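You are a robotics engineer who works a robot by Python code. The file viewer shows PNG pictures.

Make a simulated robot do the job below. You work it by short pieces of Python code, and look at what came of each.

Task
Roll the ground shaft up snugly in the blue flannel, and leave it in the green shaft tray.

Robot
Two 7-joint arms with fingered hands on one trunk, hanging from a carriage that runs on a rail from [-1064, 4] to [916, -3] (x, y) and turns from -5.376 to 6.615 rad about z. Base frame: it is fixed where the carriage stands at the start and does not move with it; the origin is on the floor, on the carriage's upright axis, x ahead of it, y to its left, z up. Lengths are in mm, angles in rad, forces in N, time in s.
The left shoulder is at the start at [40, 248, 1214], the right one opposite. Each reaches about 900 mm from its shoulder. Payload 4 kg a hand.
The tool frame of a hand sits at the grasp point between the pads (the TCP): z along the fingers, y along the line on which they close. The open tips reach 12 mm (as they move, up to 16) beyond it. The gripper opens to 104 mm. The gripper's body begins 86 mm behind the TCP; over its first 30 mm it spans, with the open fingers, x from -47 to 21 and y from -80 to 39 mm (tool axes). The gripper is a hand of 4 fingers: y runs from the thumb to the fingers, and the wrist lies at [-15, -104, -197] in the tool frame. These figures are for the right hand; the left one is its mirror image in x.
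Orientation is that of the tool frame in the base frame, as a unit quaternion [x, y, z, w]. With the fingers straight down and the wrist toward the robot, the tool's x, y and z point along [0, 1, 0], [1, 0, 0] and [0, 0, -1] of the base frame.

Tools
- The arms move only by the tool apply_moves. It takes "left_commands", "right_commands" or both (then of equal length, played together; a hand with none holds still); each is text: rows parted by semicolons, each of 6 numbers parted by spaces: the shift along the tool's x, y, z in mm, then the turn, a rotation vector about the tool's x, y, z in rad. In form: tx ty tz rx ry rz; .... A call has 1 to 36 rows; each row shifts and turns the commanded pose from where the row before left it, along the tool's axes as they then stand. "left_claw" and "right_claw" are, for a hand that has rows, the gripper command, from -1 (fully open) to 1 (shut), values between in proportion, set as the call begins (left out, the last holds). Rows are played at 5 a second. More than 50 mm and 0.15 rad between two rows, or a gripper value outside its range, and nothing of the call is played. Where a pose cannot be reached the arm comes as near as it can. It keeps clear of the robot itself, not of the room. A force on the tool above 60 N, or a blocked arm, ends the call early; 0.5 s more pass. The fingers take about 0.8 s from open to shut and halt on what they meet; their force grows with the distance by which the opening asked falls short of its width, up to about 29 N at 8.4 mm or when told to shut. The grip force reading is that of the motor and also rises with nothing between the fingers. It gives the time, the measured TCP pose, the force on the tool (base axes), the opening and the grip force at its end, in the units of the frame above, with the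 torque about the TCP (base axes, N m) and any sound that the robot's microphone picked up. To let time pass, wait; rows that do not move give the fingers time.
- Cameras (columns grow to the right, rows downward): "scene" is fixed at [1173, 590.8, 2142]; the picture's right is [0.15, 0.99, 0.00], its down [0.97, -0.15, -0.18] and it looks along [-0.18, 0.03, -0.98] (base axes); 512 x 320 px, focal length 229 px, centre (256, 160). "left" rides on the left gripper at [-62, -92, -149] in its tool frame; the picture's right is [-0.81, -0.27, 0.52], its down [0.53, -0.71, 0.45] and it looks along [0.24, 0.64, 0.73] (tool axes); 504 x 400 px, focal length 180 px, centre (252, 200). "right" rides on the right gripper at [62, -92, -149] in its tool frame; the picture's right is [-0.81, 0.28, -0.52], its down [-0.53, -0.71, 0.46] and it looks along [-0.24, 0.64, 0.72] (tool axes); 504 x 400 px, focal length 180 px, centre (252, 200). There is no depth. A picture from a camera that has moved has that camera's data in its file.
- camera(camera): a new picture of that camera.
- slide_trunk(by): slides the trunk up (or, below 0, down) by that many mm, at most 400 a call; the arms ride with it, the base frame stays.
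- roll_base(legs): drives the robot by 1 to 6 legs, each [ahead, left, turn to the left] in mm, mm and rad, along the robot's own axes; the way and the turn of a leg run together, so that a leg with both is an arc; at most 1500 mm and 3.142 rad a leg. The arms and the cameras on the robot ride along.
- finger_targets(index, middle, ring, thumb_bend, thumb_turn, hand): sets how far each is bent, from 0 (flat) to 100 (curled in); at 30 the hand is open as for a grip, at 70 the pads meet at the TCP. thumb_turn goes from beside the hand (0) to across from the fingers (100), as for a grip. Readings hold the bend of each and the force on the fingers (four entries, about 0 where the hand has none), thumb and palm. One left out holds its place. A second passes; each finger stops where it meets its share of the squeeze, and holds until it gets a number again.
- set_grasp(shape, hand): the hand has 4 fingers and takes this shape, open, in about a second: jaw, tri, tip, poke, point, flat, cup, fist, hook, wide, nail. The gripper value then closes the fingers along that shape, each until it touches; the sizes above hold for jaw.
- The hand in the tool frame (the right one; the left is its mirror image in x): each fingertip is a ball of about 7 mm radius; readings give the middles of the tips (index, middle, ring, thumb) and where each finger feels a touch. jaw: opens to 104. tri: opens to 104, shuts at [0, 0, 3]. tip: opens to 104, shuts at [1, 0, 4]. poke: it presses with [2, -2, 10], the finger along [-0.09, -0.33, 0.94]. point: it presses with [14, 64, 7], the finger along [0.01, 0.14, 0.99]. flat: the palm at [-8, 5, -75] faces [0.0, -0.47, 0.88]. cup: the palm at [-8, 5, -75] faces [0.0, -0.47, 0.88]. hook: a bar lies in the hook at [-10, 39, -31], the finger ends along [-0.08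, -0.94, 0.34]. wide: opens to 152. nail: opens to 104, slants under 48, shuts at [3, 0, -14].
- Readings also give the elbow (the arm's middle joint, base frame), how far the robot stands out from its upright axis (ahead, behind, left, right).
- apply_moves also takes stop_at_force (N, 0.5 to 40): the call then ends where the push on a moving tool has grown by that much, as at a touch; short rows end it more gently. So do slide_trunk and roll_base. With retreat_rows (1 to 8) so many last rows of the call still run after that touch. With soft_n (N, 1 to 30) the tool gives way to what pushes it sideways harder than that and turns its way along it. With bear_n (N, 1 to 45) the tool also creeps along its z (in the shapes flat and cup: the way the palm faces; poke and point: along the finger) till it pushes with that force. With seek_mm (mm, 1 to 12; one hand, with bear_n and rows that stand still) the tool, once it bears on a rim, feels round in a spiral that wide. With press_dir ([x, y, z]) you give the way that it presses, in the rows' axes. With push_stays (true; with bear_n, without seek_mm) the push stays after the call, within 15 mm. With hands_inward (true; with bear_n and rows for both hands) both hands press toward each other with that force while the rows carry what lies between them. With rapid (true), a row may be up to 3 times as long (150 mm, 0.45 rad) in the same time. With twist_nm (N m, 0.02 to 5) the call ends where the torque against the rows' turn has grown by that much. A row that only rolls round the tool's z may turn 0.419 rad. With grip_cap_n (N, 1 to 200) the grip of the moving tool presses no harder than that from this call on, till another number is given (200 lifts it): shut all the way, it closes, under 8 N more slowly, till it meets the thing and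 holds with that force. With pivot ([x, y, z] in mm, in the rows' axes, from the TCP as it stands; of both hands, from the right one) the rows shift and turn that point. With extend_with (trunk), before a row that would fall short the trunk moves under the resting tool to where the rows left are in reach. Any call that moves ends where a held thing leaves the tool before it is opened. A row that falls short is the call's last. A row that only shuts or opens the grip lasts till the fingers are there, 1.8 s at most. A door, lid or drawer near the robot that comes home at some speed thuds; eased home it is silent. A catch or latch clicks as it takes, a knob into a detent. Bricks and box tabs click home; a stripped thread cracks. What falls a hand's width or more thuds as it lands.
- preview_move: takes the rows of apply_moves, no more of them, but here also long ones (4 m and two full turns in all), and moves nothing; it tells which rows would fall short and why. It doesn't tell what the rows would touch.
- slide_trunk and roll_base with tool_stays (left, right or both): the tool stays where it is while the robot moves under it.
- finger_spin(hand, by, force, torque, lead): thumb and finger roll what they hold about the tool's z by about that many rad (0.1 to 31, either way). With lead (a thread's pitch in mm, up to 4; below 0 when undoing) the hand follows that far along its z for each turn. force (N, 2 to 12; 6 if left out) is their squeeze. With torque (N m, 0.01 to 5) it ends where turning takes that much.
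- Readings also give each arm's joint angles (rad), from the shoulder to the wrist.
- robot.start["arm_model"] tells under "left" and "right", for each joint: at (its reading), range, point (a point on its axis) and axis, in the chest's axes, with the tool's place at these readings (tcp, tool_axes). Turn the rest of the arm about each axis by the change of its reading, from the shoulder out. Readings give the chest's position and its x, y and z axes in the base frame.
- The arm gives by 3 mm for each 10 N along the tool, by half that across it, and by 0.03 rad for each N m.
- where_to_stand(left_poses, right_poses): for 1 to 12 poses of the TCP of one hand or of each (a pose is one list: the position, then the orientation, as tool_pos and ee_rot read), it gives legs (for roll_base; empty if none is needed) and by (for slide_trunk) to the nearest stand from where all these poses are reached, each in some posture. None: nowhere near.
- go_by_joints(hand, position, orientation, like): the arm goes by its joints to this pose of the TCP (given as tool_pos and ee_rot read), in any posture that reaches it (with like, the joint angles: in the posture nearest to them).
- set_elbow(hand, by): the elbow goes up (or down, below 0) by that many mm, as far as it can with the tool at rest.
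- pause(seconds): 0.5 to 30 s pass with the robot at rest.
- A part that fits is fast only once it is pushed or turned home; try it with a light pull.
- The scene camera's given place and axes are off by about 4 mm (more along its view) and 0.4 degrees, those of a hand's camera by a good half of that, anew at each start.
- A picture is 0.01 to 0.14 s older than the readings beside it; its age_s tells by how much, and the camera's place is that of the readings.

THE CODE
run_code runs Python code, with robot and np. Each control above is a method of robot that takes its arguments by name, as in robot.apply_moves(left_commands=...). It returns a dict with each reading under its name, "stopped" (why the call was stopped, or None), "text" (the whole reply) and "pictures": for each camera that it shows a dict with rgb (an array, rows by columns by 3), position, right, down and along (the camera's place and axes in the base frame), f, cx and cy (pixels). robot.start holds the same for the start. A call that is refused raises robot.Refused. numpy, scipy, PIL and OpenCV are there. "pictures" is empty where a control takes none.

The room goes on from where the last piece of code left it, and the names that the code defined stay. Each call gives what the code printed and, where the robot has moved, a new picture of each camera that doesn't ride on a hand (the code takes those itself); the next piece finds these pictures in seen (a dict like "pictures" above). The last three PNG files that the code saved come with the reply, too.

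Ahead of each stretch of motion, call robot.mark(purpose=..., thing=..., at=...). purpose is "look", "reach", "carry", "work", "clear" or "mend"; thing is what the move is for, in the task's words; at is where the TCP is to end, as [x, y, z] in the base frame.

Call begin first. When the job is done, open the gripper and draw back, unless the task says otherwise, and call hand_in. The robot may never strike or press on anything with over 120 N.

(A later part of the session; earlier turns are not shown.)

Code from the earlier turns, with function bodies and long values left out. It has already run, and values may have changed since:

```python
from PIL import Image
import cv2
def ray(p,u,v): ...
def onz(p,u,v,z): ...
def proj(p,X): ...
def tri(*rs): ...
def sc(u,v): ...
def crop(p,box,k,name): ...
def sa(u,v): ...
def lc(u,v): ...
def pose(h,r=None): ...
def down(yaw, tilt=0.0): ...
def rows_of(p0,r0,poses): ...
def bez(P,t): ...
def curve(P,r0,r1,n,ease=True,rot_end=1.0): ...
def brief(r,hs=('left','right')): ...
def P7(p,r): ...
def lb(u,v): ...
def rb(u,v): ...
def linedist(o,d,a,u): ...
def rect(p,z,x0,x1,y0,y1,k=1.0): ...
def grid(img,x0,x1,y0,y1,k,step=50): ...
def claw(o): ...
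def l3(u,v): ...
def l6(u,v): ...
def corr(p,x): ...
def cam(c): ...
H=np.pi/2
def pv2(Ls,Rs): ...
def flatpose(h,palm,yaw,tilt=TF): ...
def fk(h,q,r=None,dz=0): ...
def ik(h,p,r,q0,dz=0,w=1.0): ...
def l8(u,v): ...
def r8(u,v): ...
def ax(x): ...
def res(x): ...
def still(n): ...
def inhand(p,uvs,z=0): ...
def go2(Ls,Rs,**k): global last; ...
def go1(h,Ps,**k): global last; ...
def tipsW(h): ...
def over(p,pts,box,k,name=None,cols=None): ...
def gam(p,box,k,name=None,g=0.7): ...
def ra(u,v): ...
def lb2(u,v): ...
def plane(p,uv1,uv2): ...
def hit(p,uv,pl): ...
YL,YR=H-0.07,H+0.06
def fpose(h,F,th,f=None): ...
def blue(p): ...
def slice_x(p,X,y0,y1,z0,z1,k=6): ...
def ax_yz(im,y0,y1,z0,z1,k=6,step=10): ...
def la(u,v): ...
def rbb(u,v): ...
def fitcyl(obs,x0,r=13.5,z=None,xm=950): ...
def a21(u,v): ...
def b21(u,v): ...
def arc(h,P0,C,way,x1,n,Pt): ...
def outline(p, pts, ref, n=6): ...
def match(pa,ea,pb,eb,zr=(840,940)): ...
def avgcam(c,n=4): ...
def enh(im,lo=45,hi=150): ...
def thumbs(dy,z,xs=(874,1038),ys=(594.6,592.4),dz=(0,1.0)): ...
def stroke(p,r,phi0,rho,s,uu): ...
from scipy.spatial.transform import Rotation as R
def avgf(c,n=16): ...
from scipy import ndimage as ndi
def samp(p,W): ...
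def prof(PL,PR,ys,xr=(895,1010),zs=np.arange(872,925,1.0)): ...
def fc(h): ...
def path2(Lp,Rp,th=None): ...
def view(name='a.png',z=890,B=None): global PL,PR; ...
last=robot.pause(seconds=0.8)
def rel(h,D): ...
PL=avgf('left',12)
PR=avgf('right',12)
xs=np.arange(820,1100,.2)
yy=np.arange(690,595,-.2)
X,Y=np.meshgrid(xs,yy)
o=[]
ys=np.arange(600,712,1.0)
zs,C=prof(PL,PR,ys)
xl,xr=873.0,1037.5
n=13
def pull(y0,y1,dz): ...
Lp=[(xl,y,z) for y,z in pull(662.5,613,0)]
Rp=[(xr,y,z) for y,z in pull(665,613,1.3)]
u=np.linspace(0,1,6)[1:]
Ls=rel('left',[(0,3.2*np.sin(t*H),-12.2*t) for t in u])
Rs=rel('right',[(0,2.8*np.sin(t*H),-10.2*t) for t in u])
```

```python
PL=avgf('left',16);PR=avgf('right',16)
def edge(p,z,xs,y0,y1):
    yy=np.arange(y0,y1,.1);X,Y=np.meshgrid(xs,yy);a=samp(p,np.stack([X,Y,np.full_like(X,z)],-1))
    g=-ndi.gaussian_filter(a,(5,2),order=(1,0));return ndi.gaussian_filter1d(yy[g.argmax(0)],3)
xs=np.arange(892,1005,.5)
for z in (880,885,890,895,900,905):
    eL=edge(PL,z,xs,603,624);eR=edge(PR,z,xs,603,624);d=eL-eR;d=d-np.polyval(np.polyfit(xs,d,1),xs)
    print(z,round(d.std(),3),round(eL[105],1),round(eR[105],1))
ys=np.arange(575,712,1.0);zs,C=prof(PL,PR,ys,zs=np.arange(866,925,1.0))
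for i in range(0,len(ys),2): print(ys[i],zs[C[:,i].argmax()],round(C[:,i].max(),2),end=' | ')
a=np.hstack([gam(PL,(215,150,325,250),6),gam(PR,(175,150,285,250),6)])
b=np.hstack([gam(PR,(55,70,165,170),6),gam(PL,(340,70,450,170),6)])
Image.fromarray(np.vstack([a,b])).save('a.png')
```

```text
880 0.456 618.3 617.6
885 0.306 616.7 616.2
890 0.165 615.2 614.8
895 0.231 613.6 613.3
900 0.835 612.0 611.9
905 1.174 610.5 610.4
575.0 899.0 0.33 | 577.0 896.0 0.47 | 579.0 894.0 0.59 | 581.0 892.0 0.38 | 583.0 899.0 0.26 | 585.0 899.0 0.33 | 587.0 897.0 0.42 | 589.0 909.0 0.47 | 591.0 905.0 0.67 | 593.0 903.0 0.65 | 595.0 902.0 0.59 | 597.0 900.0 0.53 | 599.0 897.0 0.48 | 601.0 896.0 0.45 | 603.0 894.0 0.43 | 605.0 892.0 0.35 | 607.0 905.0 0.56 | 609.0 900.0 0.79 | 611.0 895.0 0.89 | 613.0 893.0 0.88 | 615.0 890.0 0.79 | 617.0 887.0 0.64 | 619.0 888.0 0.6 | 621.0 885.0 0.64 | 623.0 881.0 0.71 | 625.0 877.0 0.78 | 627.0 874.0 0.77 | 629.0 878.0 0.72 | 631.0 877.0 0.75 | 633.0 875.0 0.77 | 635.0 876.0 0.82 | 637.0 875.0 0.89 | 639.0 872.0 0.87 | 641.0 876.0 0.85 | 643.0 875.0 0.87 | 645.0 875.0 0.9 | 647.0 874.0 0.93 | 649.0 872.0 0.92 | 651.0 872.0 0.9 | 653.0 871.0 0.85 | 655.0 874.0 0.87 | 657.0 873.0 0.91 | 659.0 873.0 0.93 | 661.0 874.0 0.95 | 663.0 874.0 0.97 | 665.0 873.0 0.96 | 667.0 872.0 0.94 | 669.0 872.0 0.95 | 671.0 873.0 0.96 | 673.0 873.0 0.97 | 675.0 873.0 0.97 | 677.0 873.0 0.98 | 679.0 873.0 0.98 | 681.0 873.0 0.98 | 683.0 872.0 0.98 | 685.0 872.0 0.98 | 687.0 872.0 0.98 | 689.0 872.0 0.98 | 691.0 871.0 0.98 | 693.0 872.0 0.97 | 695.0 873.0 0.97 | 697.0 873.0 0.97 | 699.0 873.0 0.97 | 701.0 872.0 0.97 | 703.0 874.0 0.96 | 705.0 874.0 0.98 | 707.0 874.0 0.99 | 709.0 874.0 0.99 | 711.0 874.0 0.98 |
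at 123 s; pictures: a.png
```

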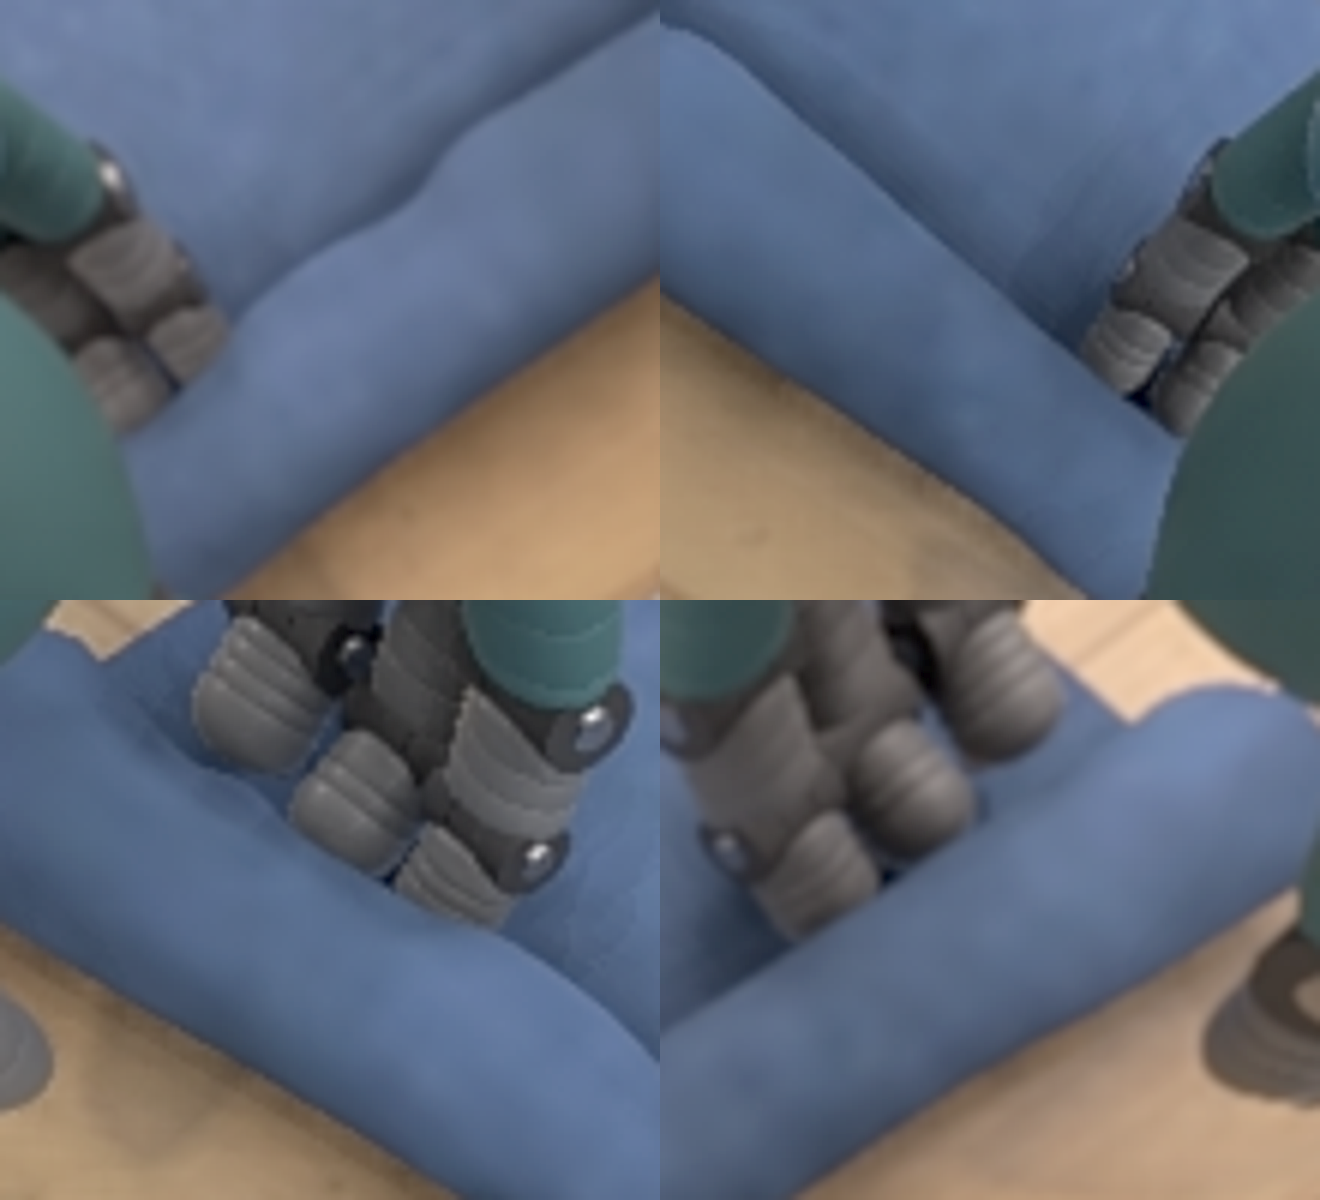

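```python
Ls=rel('left',[(0,9,2),(0,11,14),(0,8,30)]);Rs=rel('right',[(0,9,2),(0,11,14),(0,8,30)])
CY=592.3;CZ={'left':893.2,'right':894.2};XH={'left':875.0,'right':1036.0}
def vpose(h,th,back=0.0,adv=0.0,dx=0.0):
    return fpose(h,(XH[h]+dx,CY+adv,CZ[h]),th,[2.5 if h=='left' else -2.5,-0.2,12.5+back])
robot.mark(purpose='reach',thing='blue flannel',at=[float(v) for v in vpose('right',0.42)[0]])
go2(Ls,Rs)
def land(h):
    p,r=pose(h);out=[]
    ths=[-0.30,-0.16,-0.02,0.12,0.26,0.37,0.42,0.42]
    p1=vpose(h,0.42,16)[0];p2=vpose(h,0.42,2.5)[0]
    B=[p,p+np.array([0,-6,8.]),p1+np.array([0,-5,12.]),p1]
    for i,t in enumerate(ths[:7]): out.append((bez(B,(i+1)/7),down(YL if h=='left' else YR,t)))
    out.append((0.4*p1+0.6*p2,out[-1][1]));out.append((p2,out[-1][1]))
    return out
Ls=land('left');Rs=land('right')
for p,r in Ls: print(np.round(p+r.apply([2.5,20,3.9]),1),np.round(p+r.apply([0,-20,3.2]),1))
pl,rl=pose('left');pr,rr=pose('right');t=pv2(Ls,Rs);print(t)
if 'every row is in reach' in t:
    go2(Ls,Rs,left_claw=claw(25),right_claw=claw(25));brief(last);print(tipsW('left'),tipsW('right'));print([l for l in last['text'].split('\n') if 'touch' in l])
    PL=avgcam('left');PR=avgcam('right')
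    Image.fromarray(np.vstack([gam(PL,(170,60,504,320),4),gam(PR,(0,60,334,320),4)])).resize((1002,1560)).save('a.png')
```

```text
[874.4 613.6 928.7] [874.3 575.5 941.2]
[874.7 610.9 931.3] [874.4 571.4 938.4]
[874.9 607.6 932.3] [874.6 567.5 933.8]
[875.2 604.3 932. ] [874.9 564.4 927.9]
[875.4 601.5 930.7] [875.2 562.6 921. ]
[875.5 600.  928. ] [875.4 562.4 914.2]
[875.6 600.7 923.9] [875.5 563.8 908.2]
[875.8 604.  916.5] [875.7 567.1 900.8]
[876.  606.2 911.6] [875.9 569.3 895.9]
every row is in reach
left fingertips at the last pose, as now bent (base frame): [[884.0, 614.0, 915.0], [867.0, 616.0, 915.0], [851.0, 615.0, 919.0], [874.0, 557.0, 890.0]]
right fingertips at the last pose, as now bent (base frame): [[1026.0, 615.0, 917.0], [1043.0, 616.0, 917.0], [1059.0, 616.0, 921.0], [1036.0, 558.0, 892.0]]
t 126.9 stopped None
left pos [875.8, 584.1, 906.4] q [0.033, 0.978, 0.207, 0.008] F [-0.5, 0.2, 1.9] T [0.04, 0.0, 0.03] open 22.5 grip 0.1
   bend [59.0, 60.0, 60.0, 61.0, 100.0] ff [0.0, 0.0, 0.0, 0.0, 0.1, 0.0] tips [[-6.0, 19.7, 4.1], [10.8, 19.2, 3.4], [27.2, 20.2, -0.6], [0.3, -20.1, 3.8]]
   joints [0.763, 0.496, -1.15, 1.881, -0.07, -1.271, 1.196] elbow [530.7, 259.8, 1009.8]
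right pos [1031.5, 586.0, 909.3] q [-0.029, 0.978, 0.207, -0.007] F [0.6, 0.5, -0.5] T [-0.01, 0.02, -0.02] open 23.1 grip 0.1
   bend [61.0, 61.0, 61.0, 62.0, 100.0] ff [0.0, 0.0, 0.1, 0.1, 0.2, 0.0] tips [[6.3, 18.9, 4.5], [-11.6, 19.0, 4.5], [-27.2, 20.2, 0.1], [-0.1, -20.5, 3.3]]
   joints [0.822, 0.747, -1.194, 1.974, 0.045, -1.131, 1.244] elbow [1358.7, 224.1, 1043.7]
[[883.1 603.3 910.6]
 [866.3 603.7 911.1]
 [849.9 604.1 915.1]
 [874.4 567.3 894.8]] [[1024.1  604.7  912.9]
 [1041.9  605.9  912.9]
 [1057.6  606.1  917.3]
 [1032.6  568.6  898. ]]
[]
at 127 s; pictures: scene, a.png
```

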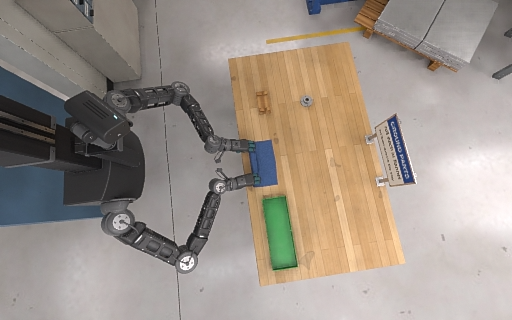

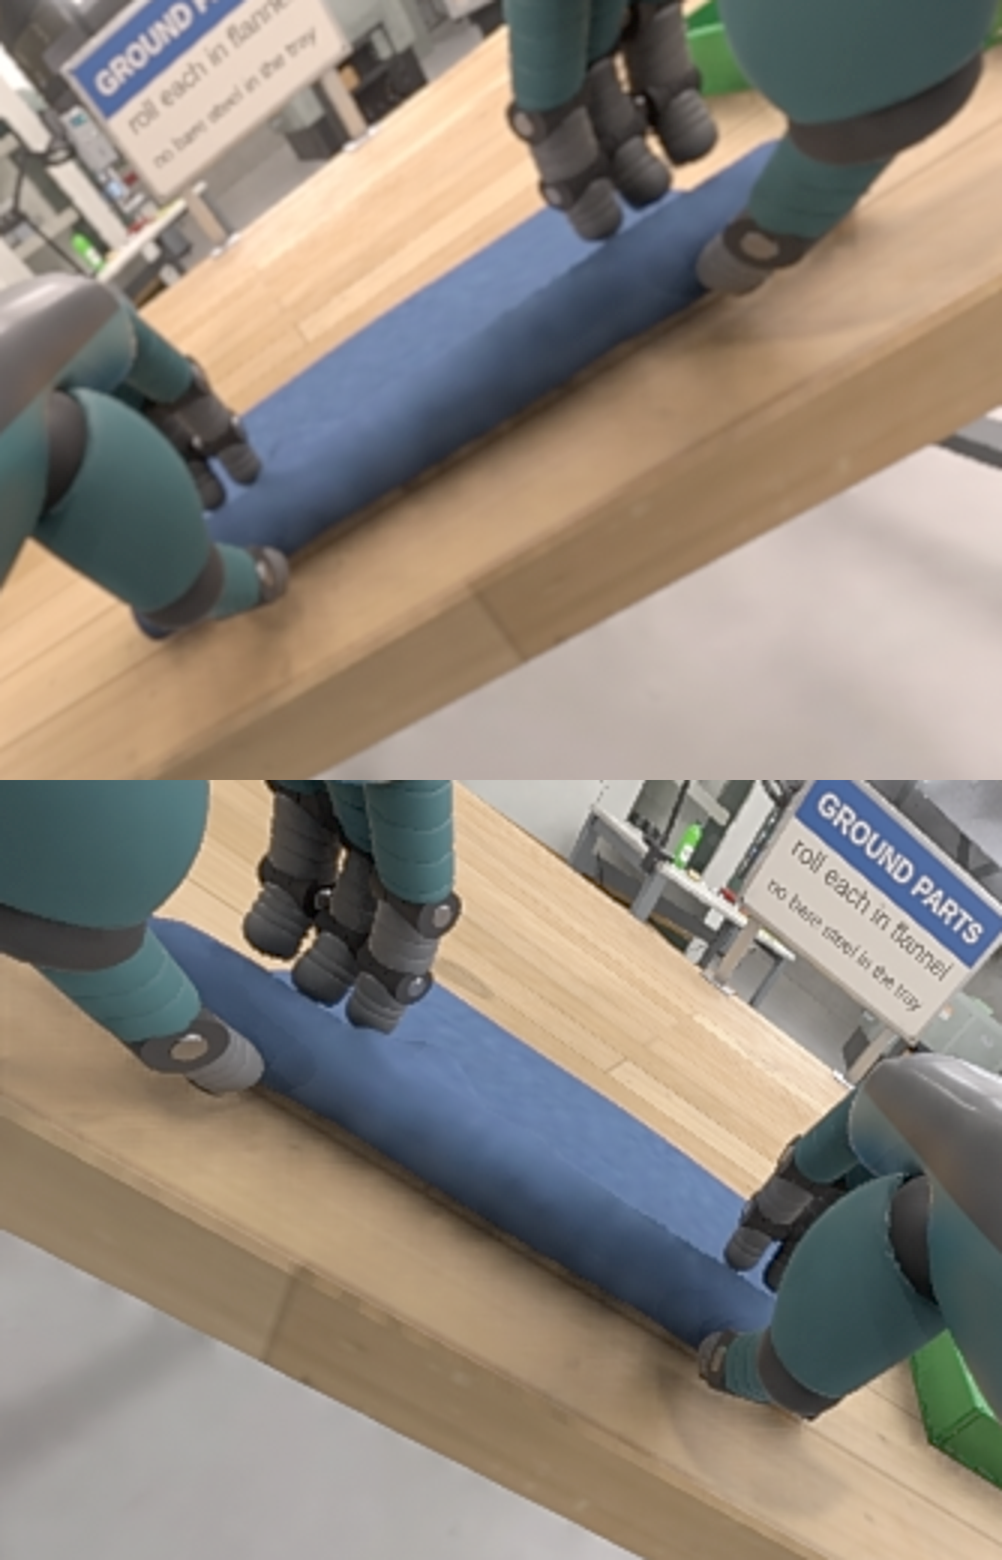

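```python
PL=avgf('left',10);PR=avgf('right',10)
def fan(p,x0,x1,cy,cz,k=6,rr=(-32,32)):
    # picture resampled on the plane through the roll's axis, square to the line of sight
    c=p['position'];d=np.array([cy-c[1],cz-c[2]]);d/=np.linalg.norm(d);n=np.array([-d[1],d[0]])
    xs=np.arange(x0,x1,1/k);ss=np.arange(rr[1],rr[0],-1/k);X,S=np.meshgrid(xs,ss)
    W=np.stack([X,cy+S*n[0],cz+S*n[1]],-1);D=W-c;zz=D@p['along']
    u=p['cx']+p['f']*(D@p['right'])/zz-0.5;v=p['cy']+p['f']*(D@p['down'])/zz-0.5
    im=cv2.remap(p['rgb'],u.astype(np.float32),v.astype(np.float32),cv2.INTER_CUBIC);im=enh(im,40,170)
    for s in (-15.5,0,15.5):
        for x in range(int(x0),int(x1),10): cv2.drawMarker(im,(int((x-x0)*k),int((rr[1]-s)*k)),(255,0,0),0,5,1)
    for x in range(int(np.ceil(x0/20))*20,int(x1),20): cv2.putText(im,str(x),(int((x-x0)*k),12),0,0.4,(200,0,0),1)
    for h in ('left','right'):
        for t in tipsW(h):
            e=t-c;lam=((cy-c[1])*d[0]+(cz-c[2])*d[1])/(e[1]*d[0]+e[2]*d[1]);q=c+lam*e;s=(q[1]-cy)*n[0]+(q[2]-cz)*n[1]
            cv2.circle(im,(int((q[0]-x0)*k),int((rr[1]-s)*k)),int(7.5*lam*k),(255,255,0),1)
    return im
Image.fromarray(np.vstack([fan(p,820,1090,592.3,893.5,5,(-32,40)) for p in (PL,PR)])).save('a.png')
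print(PL['position'],PR['position'])
```

```text
[ 927.   430.6 1002.5] [ 982.3  436.8 1006.1]
at 127 s; pictures: a.png
```

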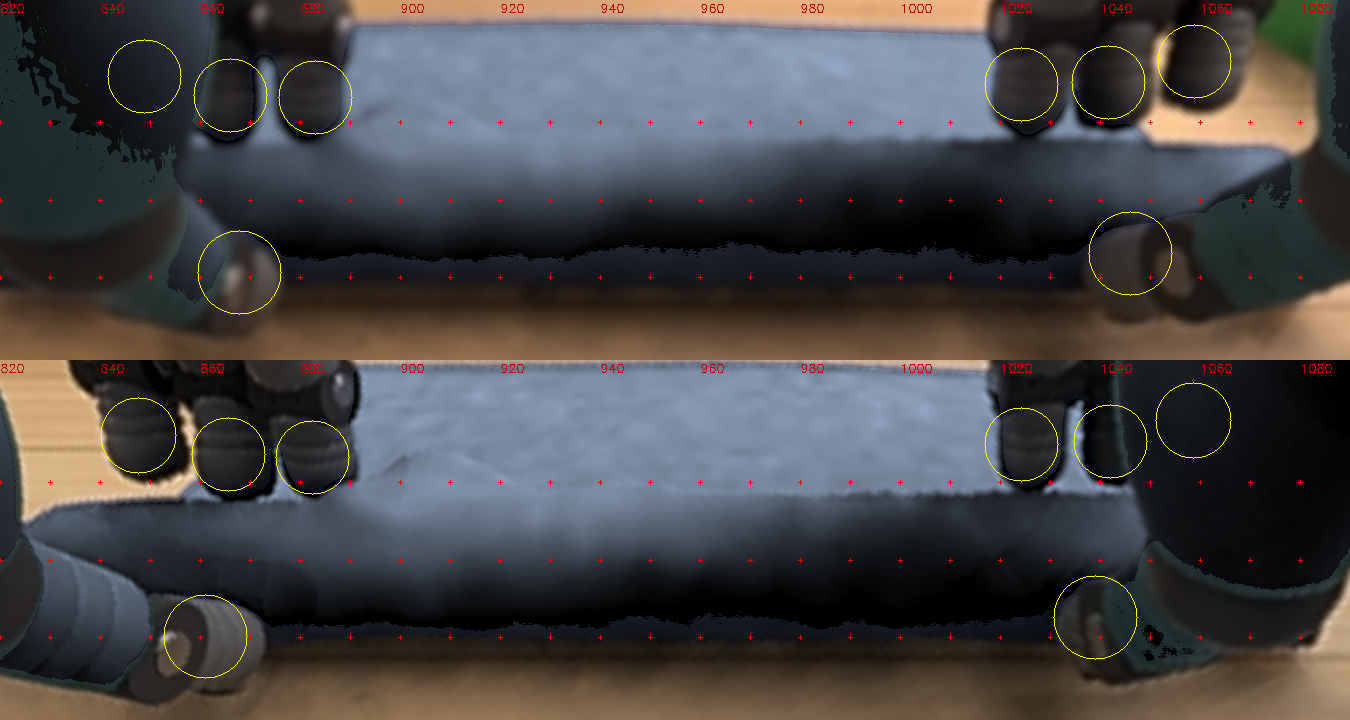

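```python
def fang(p,x0,x1,cy,cz,k=8,rr=(-20,40),gain=600):
    c=p['position'];d=np.array([cy-c[1],cz-c[2]]);d/=np.linalg.norm(d);n=np.array([-d[1],d[0]])
    xs=np.arange(x0,x1,1/k);ss=np.arange(rr[1],rr[0],-1/k);X,S=np.meshgrid(xs,ss)
    a=samp(p,np.stack([X,cy+S*n[0],cz+S*n[1]],-1));m=np.median(a[int(10*k):int(20*k),int(0.4*a.shape[1]):])
    im=np.dstack([np.clip(170+(a-m)*gain,0,255).astype(np.uint8)]*3).copy()
    for x in range(int(np.ceil(x0/20))*20,int(x1),20): cv2.putText(im,str(x),(int((x-x0)*k),12),0,0.4,(200,0,0),1)
    return im
Image.fromarray(np.vstack([fang(p,850,1010,592.3,893.5) for p in (PL,PR)])).save('a.png')
```

```text
at 127 s; pictures: a.png
```

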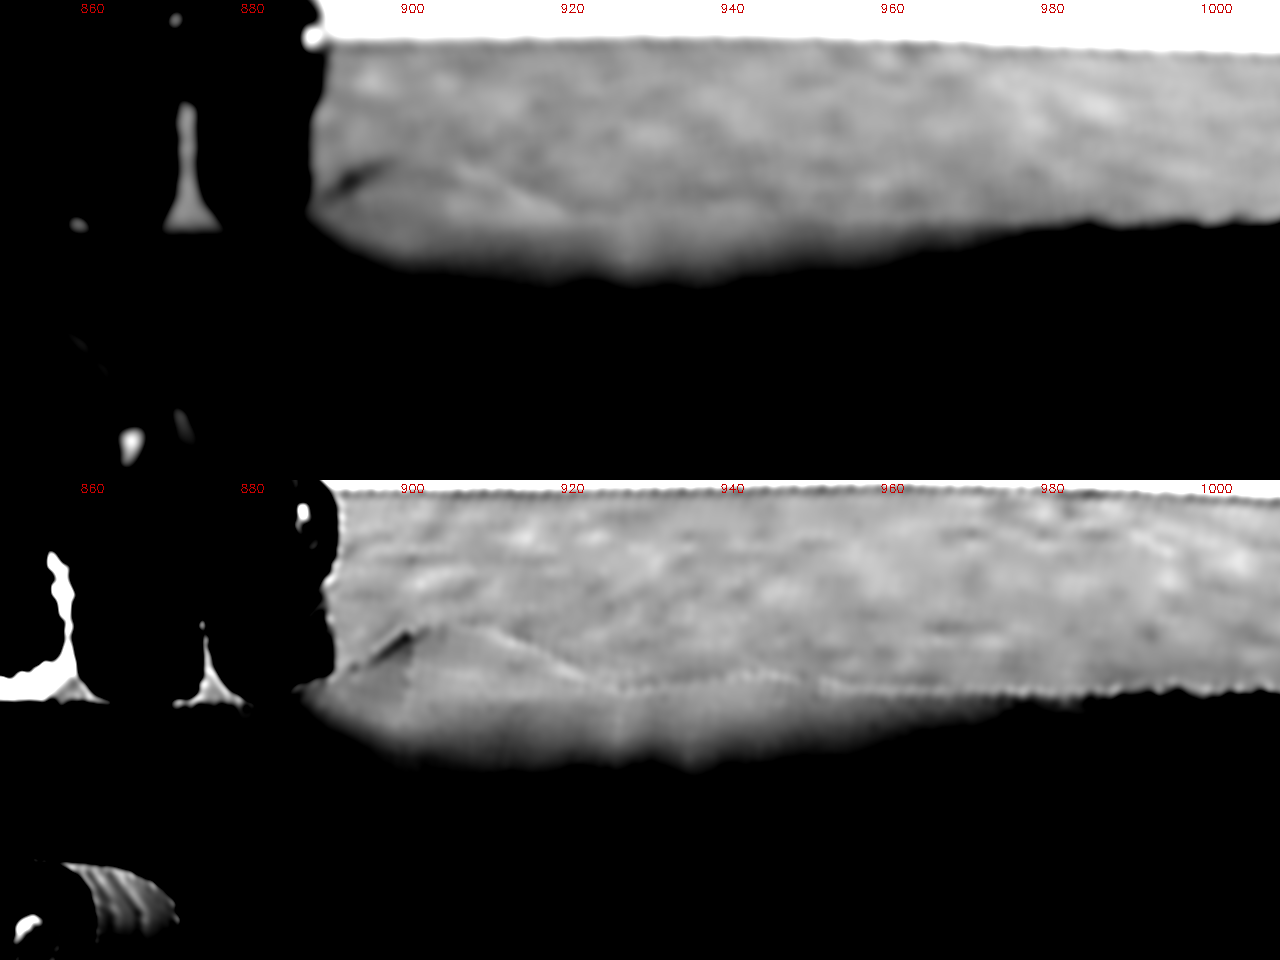

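```python
def turnroll(h,seat,dx,th0=0.42,th1=-0.56,n=10,rad=13.0):
    p,r=pose(h);f=np.array([2.5 if h=='left' else -2.5,-0.2,12.5]);seat=np.array(seat,float)
    out=[(p+seat*0.5,r),(p+seat,r)];c=p+seat+r.apply(f)
    for i in range(1,n+1):
        u=i/n;a=(th0-th1)*u;ri=r*R.from_rotvec([a,0,0])
        out.append((c+np.array([dx*min(1,1.5*u),rad*a,0])-ri.apply(f),ri))
    return out
Ls=turnroll('left',(0,6.5,-2.4),-2.5);Rs=turnroll('right',(0,5.6,-3.4),0.5)
for h,S in (('left',Ls),('right',Rs)):
    for p,r in (S[1],S[6],S[-1]): print(h,np.round(p+r.apply(np.array(last[h+'_fingertips'])),1).tolist())
pl,rl=pose('left');pr,rr=pose('right');t=pv2(Ls,Rs);print(t)
if 'every row is in reach' in t:
    robot.mark(purpose='work',thing='blue flannel',at=[float(v) for v in Rs[-1][0]])
    go2(Ls,Rs,bear_n=4);brief(last);print(tipsW('left'),tipsW('right'));print([l for l in last['text'].split('\n') if 'touch' in l])
    view();print(PL['position'],PR['position'])
```

```text
left [[883.1, 609.8, 908.2], [866.3, 610.2, 908.7], [849.9, 610.6, 912.7], [874.4, 573.8, 892.4]]
left [[881.6, 621.8, 899.4], [864.8, 622.5, 900.1], [848.6, 624.9, 904.0], [872.7, 582.7, 902.6]]
left [[881.1, 629.1, 889.0], [864.3, 630.2, 889.8], [848.2, 634.2, 892.6], [872.5, 596.1, 910.5]]
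right [[1024.1, 610.3, 909.5], [1041.9, 611.5, 909.5], [1057.6, 611.7, 913.9], [1032.6, 574.2, 894.6]]
right [[1024.1, 622.1, 901.0], [1042.0, 623.2, 901.0], [1057.5, 625.7, 905.2], [1032.8, 583.3, 905.0]]
right [[1024.2, 629.2, 891.0], [1042.0, 630.4, 890.9], [1057.4, 634.7, 893.9], [1032.6, 597.0, 913.0]]
every row is in reach
left fingertips at the last pose, as now bent (base frame): [[881.0, 631.0, 889.0], [864.0, 631.0, 889.0], [848.0, 635.0, 892.0], [873.0, 598.0, 911.0]]
right fingertips at the last pose, as now bent (base frame): [[1027.0, 630.0, 891.0], [1043.0, 631.0, 891.0], [1059.0, 635.0, 893.0], [1035.0, 597.0, 912.0]]
t 130.0 stopped None
left pos [876.0, 619.1, 899.0] q [0.035, 0.961, -0.274, -0.011] F [-1.4, -2.8, 12.1] T [0.19, 0.06, 0.02] open 25.5 grip 0.1
   bend [64.0, 64.0, 60.0, 59.0, 100.0] ff [0.2, 3.2, 0.0, 0.0, 0.5, 0.0] tips [[-6.0, 15.6, 3.2], [11.3, 16.3, 3.5], [27.2, 20.2, -0.6], [-0.3, -22.5, 3.2]]
   joints [1.124, 0.075, -0.935, 0.923, 0.803, -1.644, 0.581] elbow [664.3, 340.8, 1086.3]
right pos [1031.5, 618.6, 899.2] q [-0.031, 0.961, -0.274, 0.006] F [1.2, -0.4, 9.5] T [0.16, -0.04, -0.03] open 23.2 grip 1.1
   bend [64.0, 65.0, 65.0, 59.0, 100.0] ff [0.3, 1.0, 0.1, 0.0, 0.6, 0.0] tips [[6.9, 16.1, 2.9], [-10.7, 14.7, 2.2], [-26.9, 13.0, 0.7], [-0.5, -23.7, 4.2]]
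   joints [1.176, 0.288, -1.094, 1.03, 1.021, -1.581, 0.546] elbow [1225.8, 328.8, 1103.7]
[[882.8 630.2 888. ]
 [865.6 631.9 887.5]
 [850.1 638.5 888.9]
 [874.8 598.3 908.1]] [[1023.8  630.3  888.3]
 [1041.4  630.6  889.5]
 [1057.6  630.9  891.6]
 [1033.5  596.3  908.1]]
['left_touch: [-, [10.9, 34.6, -0.1], -, [1.2, -15.1, 4.7]]', 'right_touch: [-, [-12.1, 33.7, -0.3], -, [-0.2, -16.7, 5.4]]']
[ 936.   608.  1078.4] [ 974.   614.  1074.9]
at 132 s; pictures: scene, a.png
```

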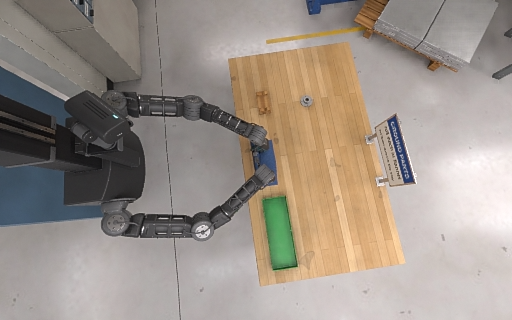

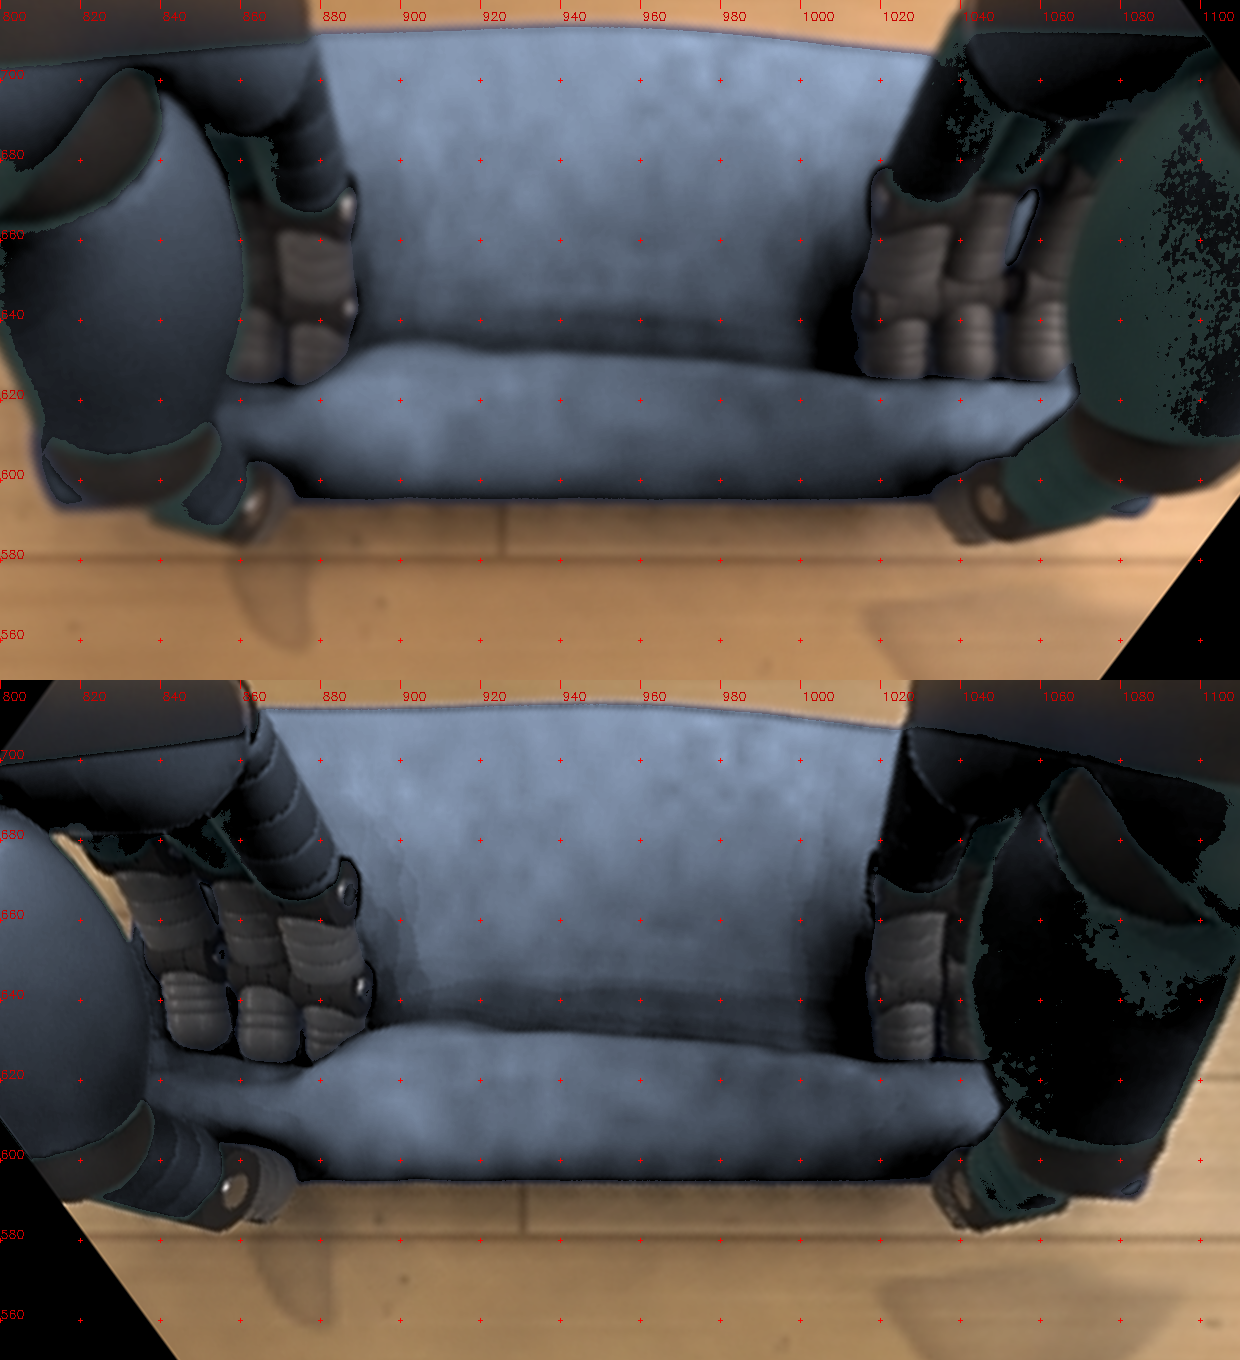

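```python
PL=avgf('left',16);PR=avgf('right',16)
xs=np.arange(892,1002,.5)
for z in (875,880,885,890,895,900):
    eL=edge(PL,z,xs,620,642);eR=edge(PR,z,xs,620,642);d=eL-eR;d=d-np.polyval(np.polyfit(xs,d,1),xs)
    print(z,round(d.std(),3),round(eL[105],1),round(eR[105],1))
ys=np.arange(595,700,1.0);zs,C=prof(PL,PR,ys,xr=(895,1000),zs=np.arange(866,925,1.0))
for i in range(0,len(ys),2): print(ys[i],zs[C[:,i].argmax()],round(C[:,i].max(),2),end=' | ')
xs=np.arange(840,1060,1/6);yy=np.arange(655,588,-1/6);X,Y=np.meshgrid(xs,yy)
o=[]
for p in (PL,PR):
    a=samp(p,np.stack([X,Y,np.full_like(X,890)],-1));m=np.median(a[150:330,400:900]);g=np.clip(170+(a-m)*450,0,255).astype(np.uint8)
    o.append(grid(np.dstack([g]*3),840,1060,588,655,6,20))
Image.fromarray(np.vstack(o)).save('a.png')
a=np.hstack([gam(PL,(215,150,325,250),6),gam(PR,(175,150,285,250),6)])
b=np.hstack([gam(PR,(55,70,165,170),6),gam(PL,(340,70,450,170),6)])
Image.fromarray(np.vstack([a,b])).save('c.png')
```

```text
875 0.243 634.2 633.0
880 0.255 633.5 632.6
885 0.286 632.9 632.1
890 0.336 632.2 631.7
895 0.429 631.6 631.3
900 0.592 630.9 630.9
595.0 922.0 0.46 | 597.0 922.0 0.4 | 599.0 924.0 0.08 | 601.0 901.0 0.23 | 603.0 897.0 0.48 | 605.0 888.0 0.73 | 607.0 887.0 0.81 | 609.0 888.0 0.83 | 611.0 892.0 0.8 | 613.0 894.0 0.82 | 615.0 893.0 0.84 | 617.0 891.0 0.75 | 619.0 889.0 0.48 | 621.0 889.0 0.47 | 623.0 889.0 0.62 | 625.0 891.0 0.58 | 627.0 895.0 0.36 | 629.0 902.0 0.16 | 631.0 898.0 0.2 | 633.0 885.0 0.44 | 635.0 879.0 0.64 | 637.0 877.0 0.64 | 639.0 872.0 0.67 | 641.0 868.0 0.69 | 643.0 866.0 0.66 | 645.0 866.0 0.68 | 647.0 870.0 0.68 | 649.0 868.0 0.78 | 651.0 866.0 0.81 | 653.0 866.0 0.74 | 655.0 866.0 0.67 | 657.0 866.0 0.56 | 659.0 867.0 0.54 | 661.0 866.0 0.64 | 663.0 868.0 0.7 | 665.0 866.0 0.78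 | 667.0 866.0 0.75 | 669.0 866.0 0.68 | 671.0 866.0 0.71 | 673.0 866.0 0.81 | 675.0 867.0 0.89 | 677.0 866.0 0.89 | 679.0 866.0 0.89 | 681.0 866.0 0.87 | 683.0 866.0 0.87 | 685.0 866.0 0.87 | 687.0 866.0 0.88 | 689.0 866.0 0.88 | 691.0 866.0 0.86 | 693.0 866.0 0.86 | 695.0 866.0 0.84 | 697.0 866.0 0.86 | 699.0 866.0 0.89 |
at 132 s; pictures: a.png, c.png
```

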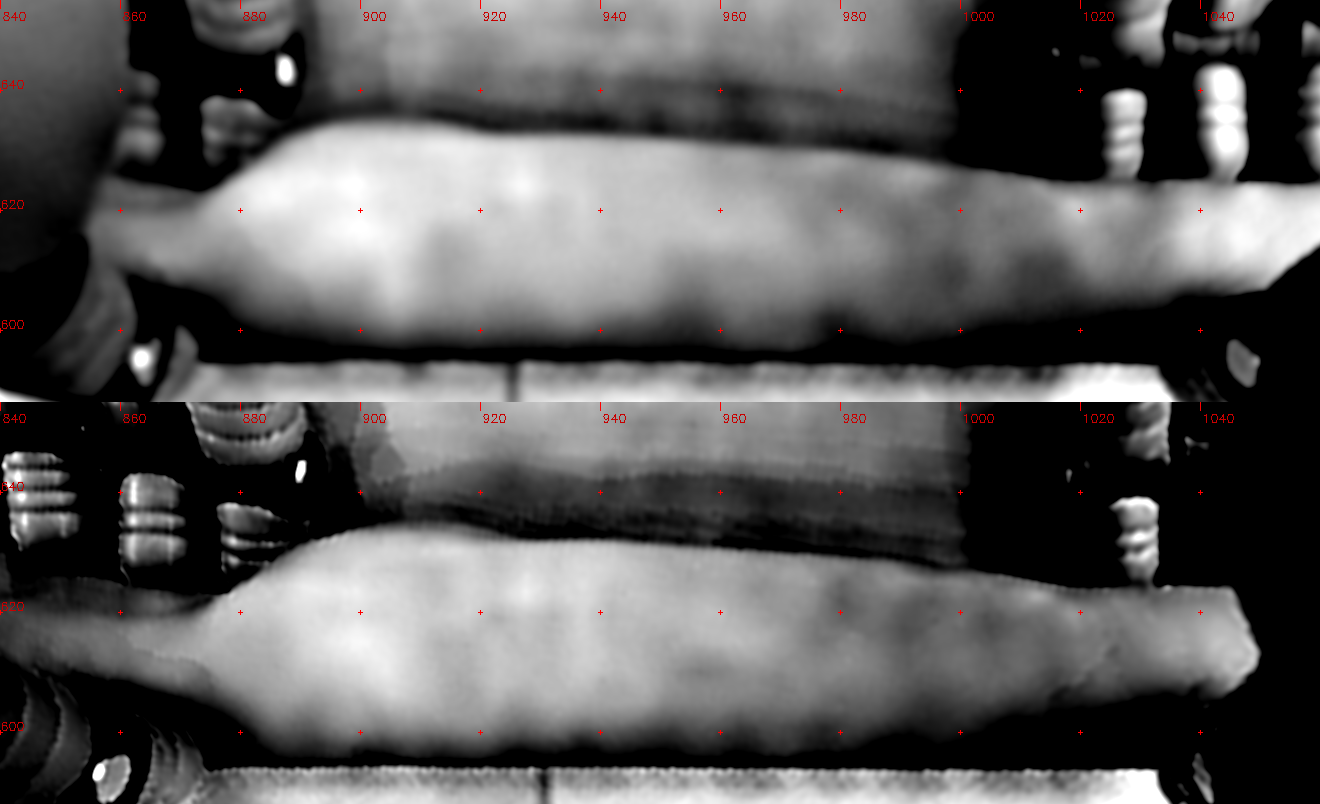

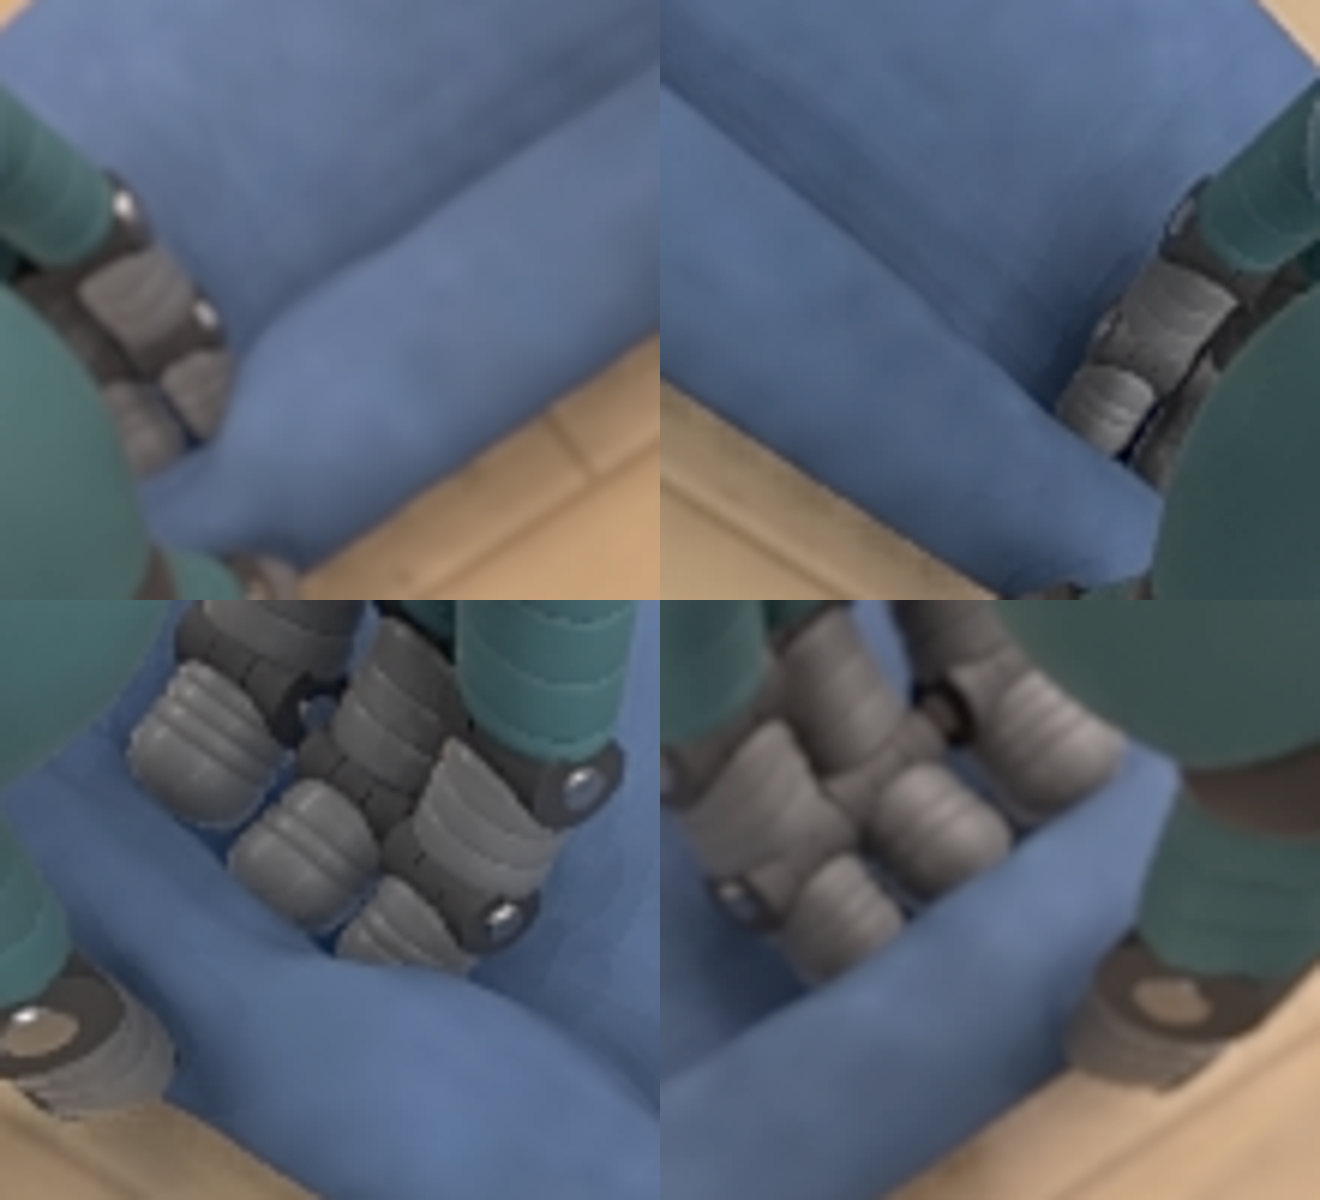

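```python
def thumbroll(h,a0,a1,n,dth,rr=21.0,lift=0.0):
    p,r=pose(h);f=np.array([0,-21.5,3.6]);c=p+r.apply(f);out=[];a0,a1=np.radians([a0,a1])
    for i in range(1,n+1):
        u=i/n;a=a0+(a1-a0)*u;ri=r*R.from_rotvec([-dth*u,0,0])
        out.append((c+np.array([0,rr*(a-a0)-7*dth*u+rr*(np.sin(a)-np.sin(a0)),rr*(np.cos(a)-np.cos(a0))+lift*min(1,2*u)])-ri.apply(f),ri))
    return out
Ls=thumbroll('left',-42,-5,7,0.10,lift=1.0);Rs=thumbroll('right',-42,-5,7,0.10,lift=0.5)
pl,rl=pose('left');pr,rr=pose('right');t=pv2(Ls,Rs);print(t)
if 'every row is in reach' in t:
    robot.mark(purpose='work',thing='blue flannel',at=[float(v) for v in Rs[-1][0]])
    go2(Ls,Rs,bear_n=3.5,press_dir=[0,0.49,0.87]);brief(last);print(tipsW('left'),tipsW('right'));print([l for l in last['text'].split('\n') if 'touch' in l])
    B2=(800,1110,570,740);view();print(PL['position'],PR['position'])
```

```text
every row is in reach
left fingertips at the last pose, as now bent (base frame): [[881.0, 656.0, 889.0], [864.0, 658.0, 890.0], [848.0, 661.0, 892.0], [873.0, 622.0, 907.0]]
right fingertips at the last pose, as now bent (base frame): [[1025.0, 656.0, 891.0], [1042.0, 656.0, 892.0], [1058.0, 656.0, 894.0], [1035.0, 620.0, 909.0]]
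t 133.5 stopped None
left pos [874.6, 641.7, 904.0] q [0.033, 0.973, -0.23, -0.007] F [0.3, -0.3, 1.8] T [-0.04, -0.02, 0.03] open 27.4 grip 2.5
   bend [60.0, 60.0, 60.0, 59.0, 100.0] ff [0.0, 0.1, 0.0, 0.0, 0.2, 0.0] tips [[-6.0, 19.7, 4.5], [10.2, 19.6, 4.6], [27.2, 20.2, -0.6], [-0.3, -22.5, 3.2]]
   joints [1.143, 0.075, -0.934, 0.908, 0.763, -1.567, 0.572] elbow [667.6, 345.3, 1093.7]
right pos [1031.8, 643.8, 900.7] q [-0.031, 0.973, -0.228, 0.005] F [0.3, -1.7, 3.3] T [-0.04, -0.01, 0.0] open 24.0 grip 0.1
   bend [60.0, 60.0, 60.0, 60.0, 100.0] ff [0.1, 0.0, 0.0, 0.1, 0.9, 0.0] tips [[5.5, 18.8, 4.2], [-11.3, 20.0, 4.3], [-26.8, 20.0, 1.0], [0.5, -23.0, 3.2]]
   joints [1.185, 0.281, -1.091, 1.011, 0.974, -1.501, 0.536] elbow [1221.0, 329.5, 1104.3]
[[881.7 656.9 891.2]
 [865.5 657.8 891.1]
 [848.7 661.8 895.5]
 [873.4 620.2 911.2]] [[1025.3  658.4  888.6]
 [1042.   660.5  887.9]
 [1057.4  662.9  890.8]
 [1032.7  621.8  908.1]]
['right_touch: [-, -, -, [-0.3, -15.8, 5.1]]']
[ 934.1  616.2 1083.2] [ 974.8  621.3 1075.1]
at 135 s; pictures: scene, a.png
```

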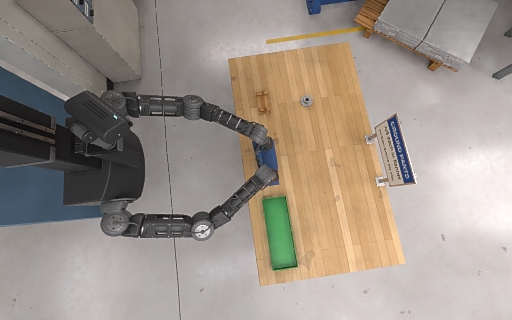

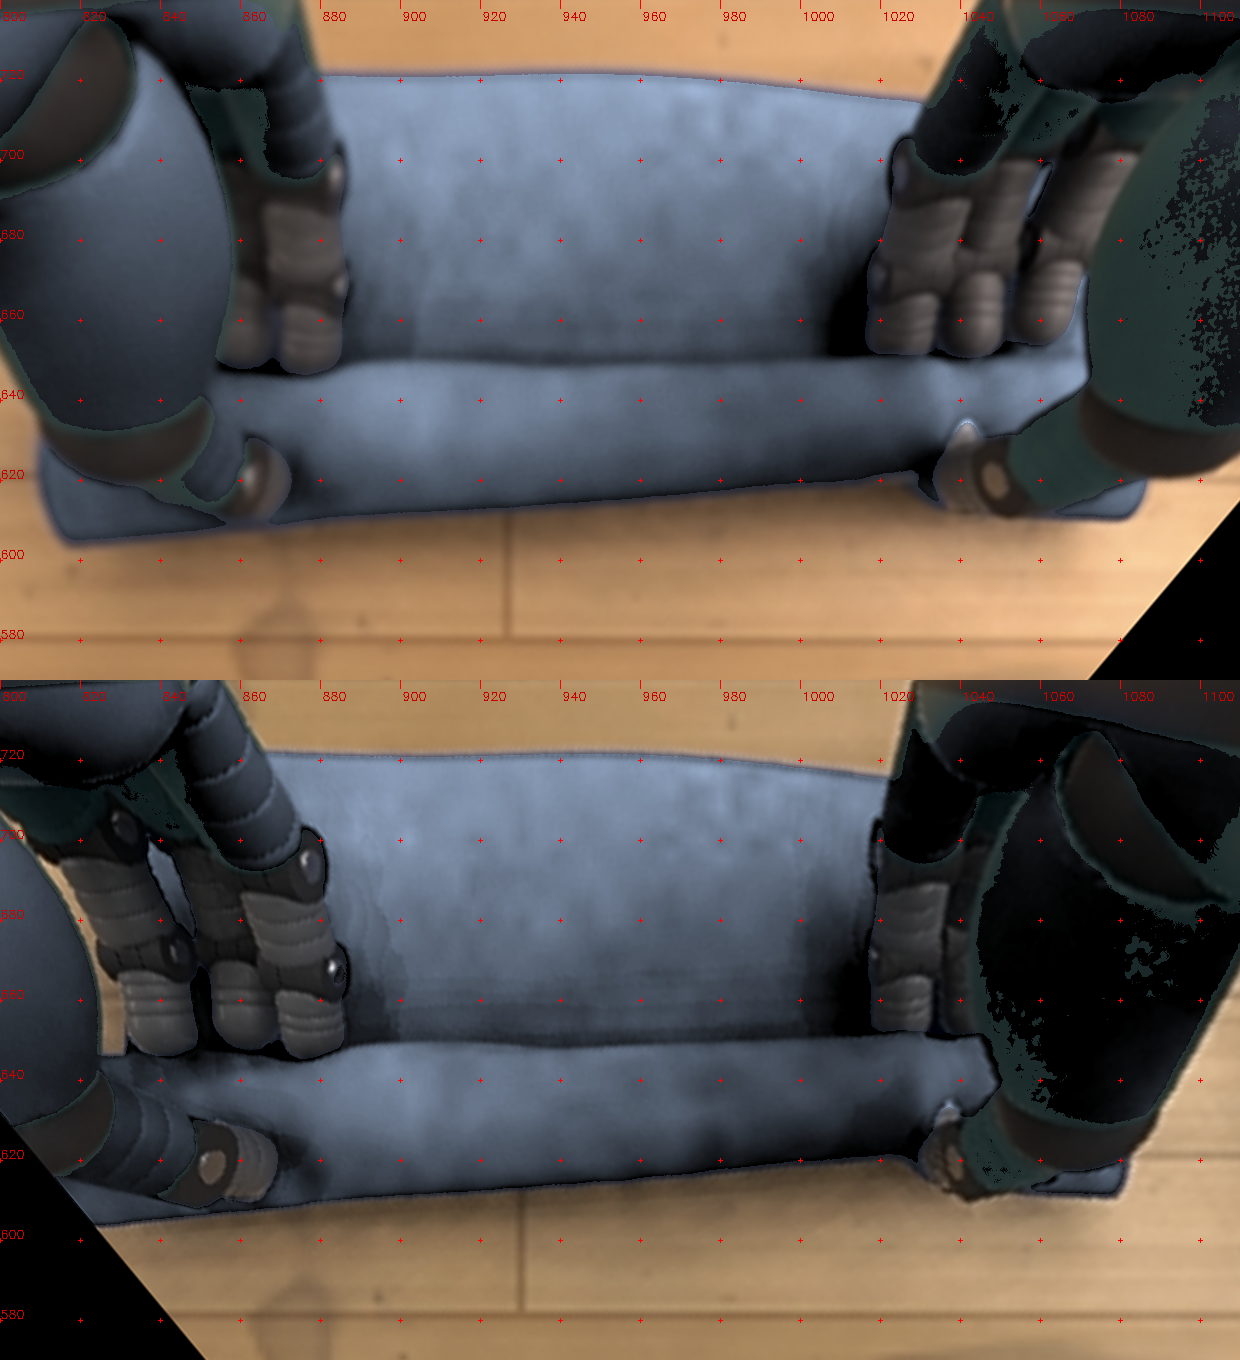

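```python
PL=avgf('left',12);PR=avgf('right',12)
a=np.hstack([gam(PL,(215,180,315,280),7),gam(PR,(185,180,285,280),7)])
b=np.hstack([gam(PR,(30,70,150,190),6)[:700,:700],gam(PL,(355,70,475,190),6)[:700,:700]])
Image.fromarray(np.vstack([a,b])).save('a.png')
xs=np.arange(800,1100,1/4.5);yy=np.arange(670,590,-1/4.5);X,Y=np.meshgrid(xs,yy)
o=[]
for p in (PL,PR):
    a=samp(p,np.stack([X,Y,np.full_like(X,895)],-1));m=np.median(a[100:230,450:900]);g=np.clip(170+(a-m)*250,0,255).astype(np.uint8)
    o.append(grid(np.dstack([g]*3),800,1100,590,670,4.5,20))
Image.fromarray(np.vstack(o)).save('c.png')
```

```text
at 135 s; pictures: a.png, c.png
```

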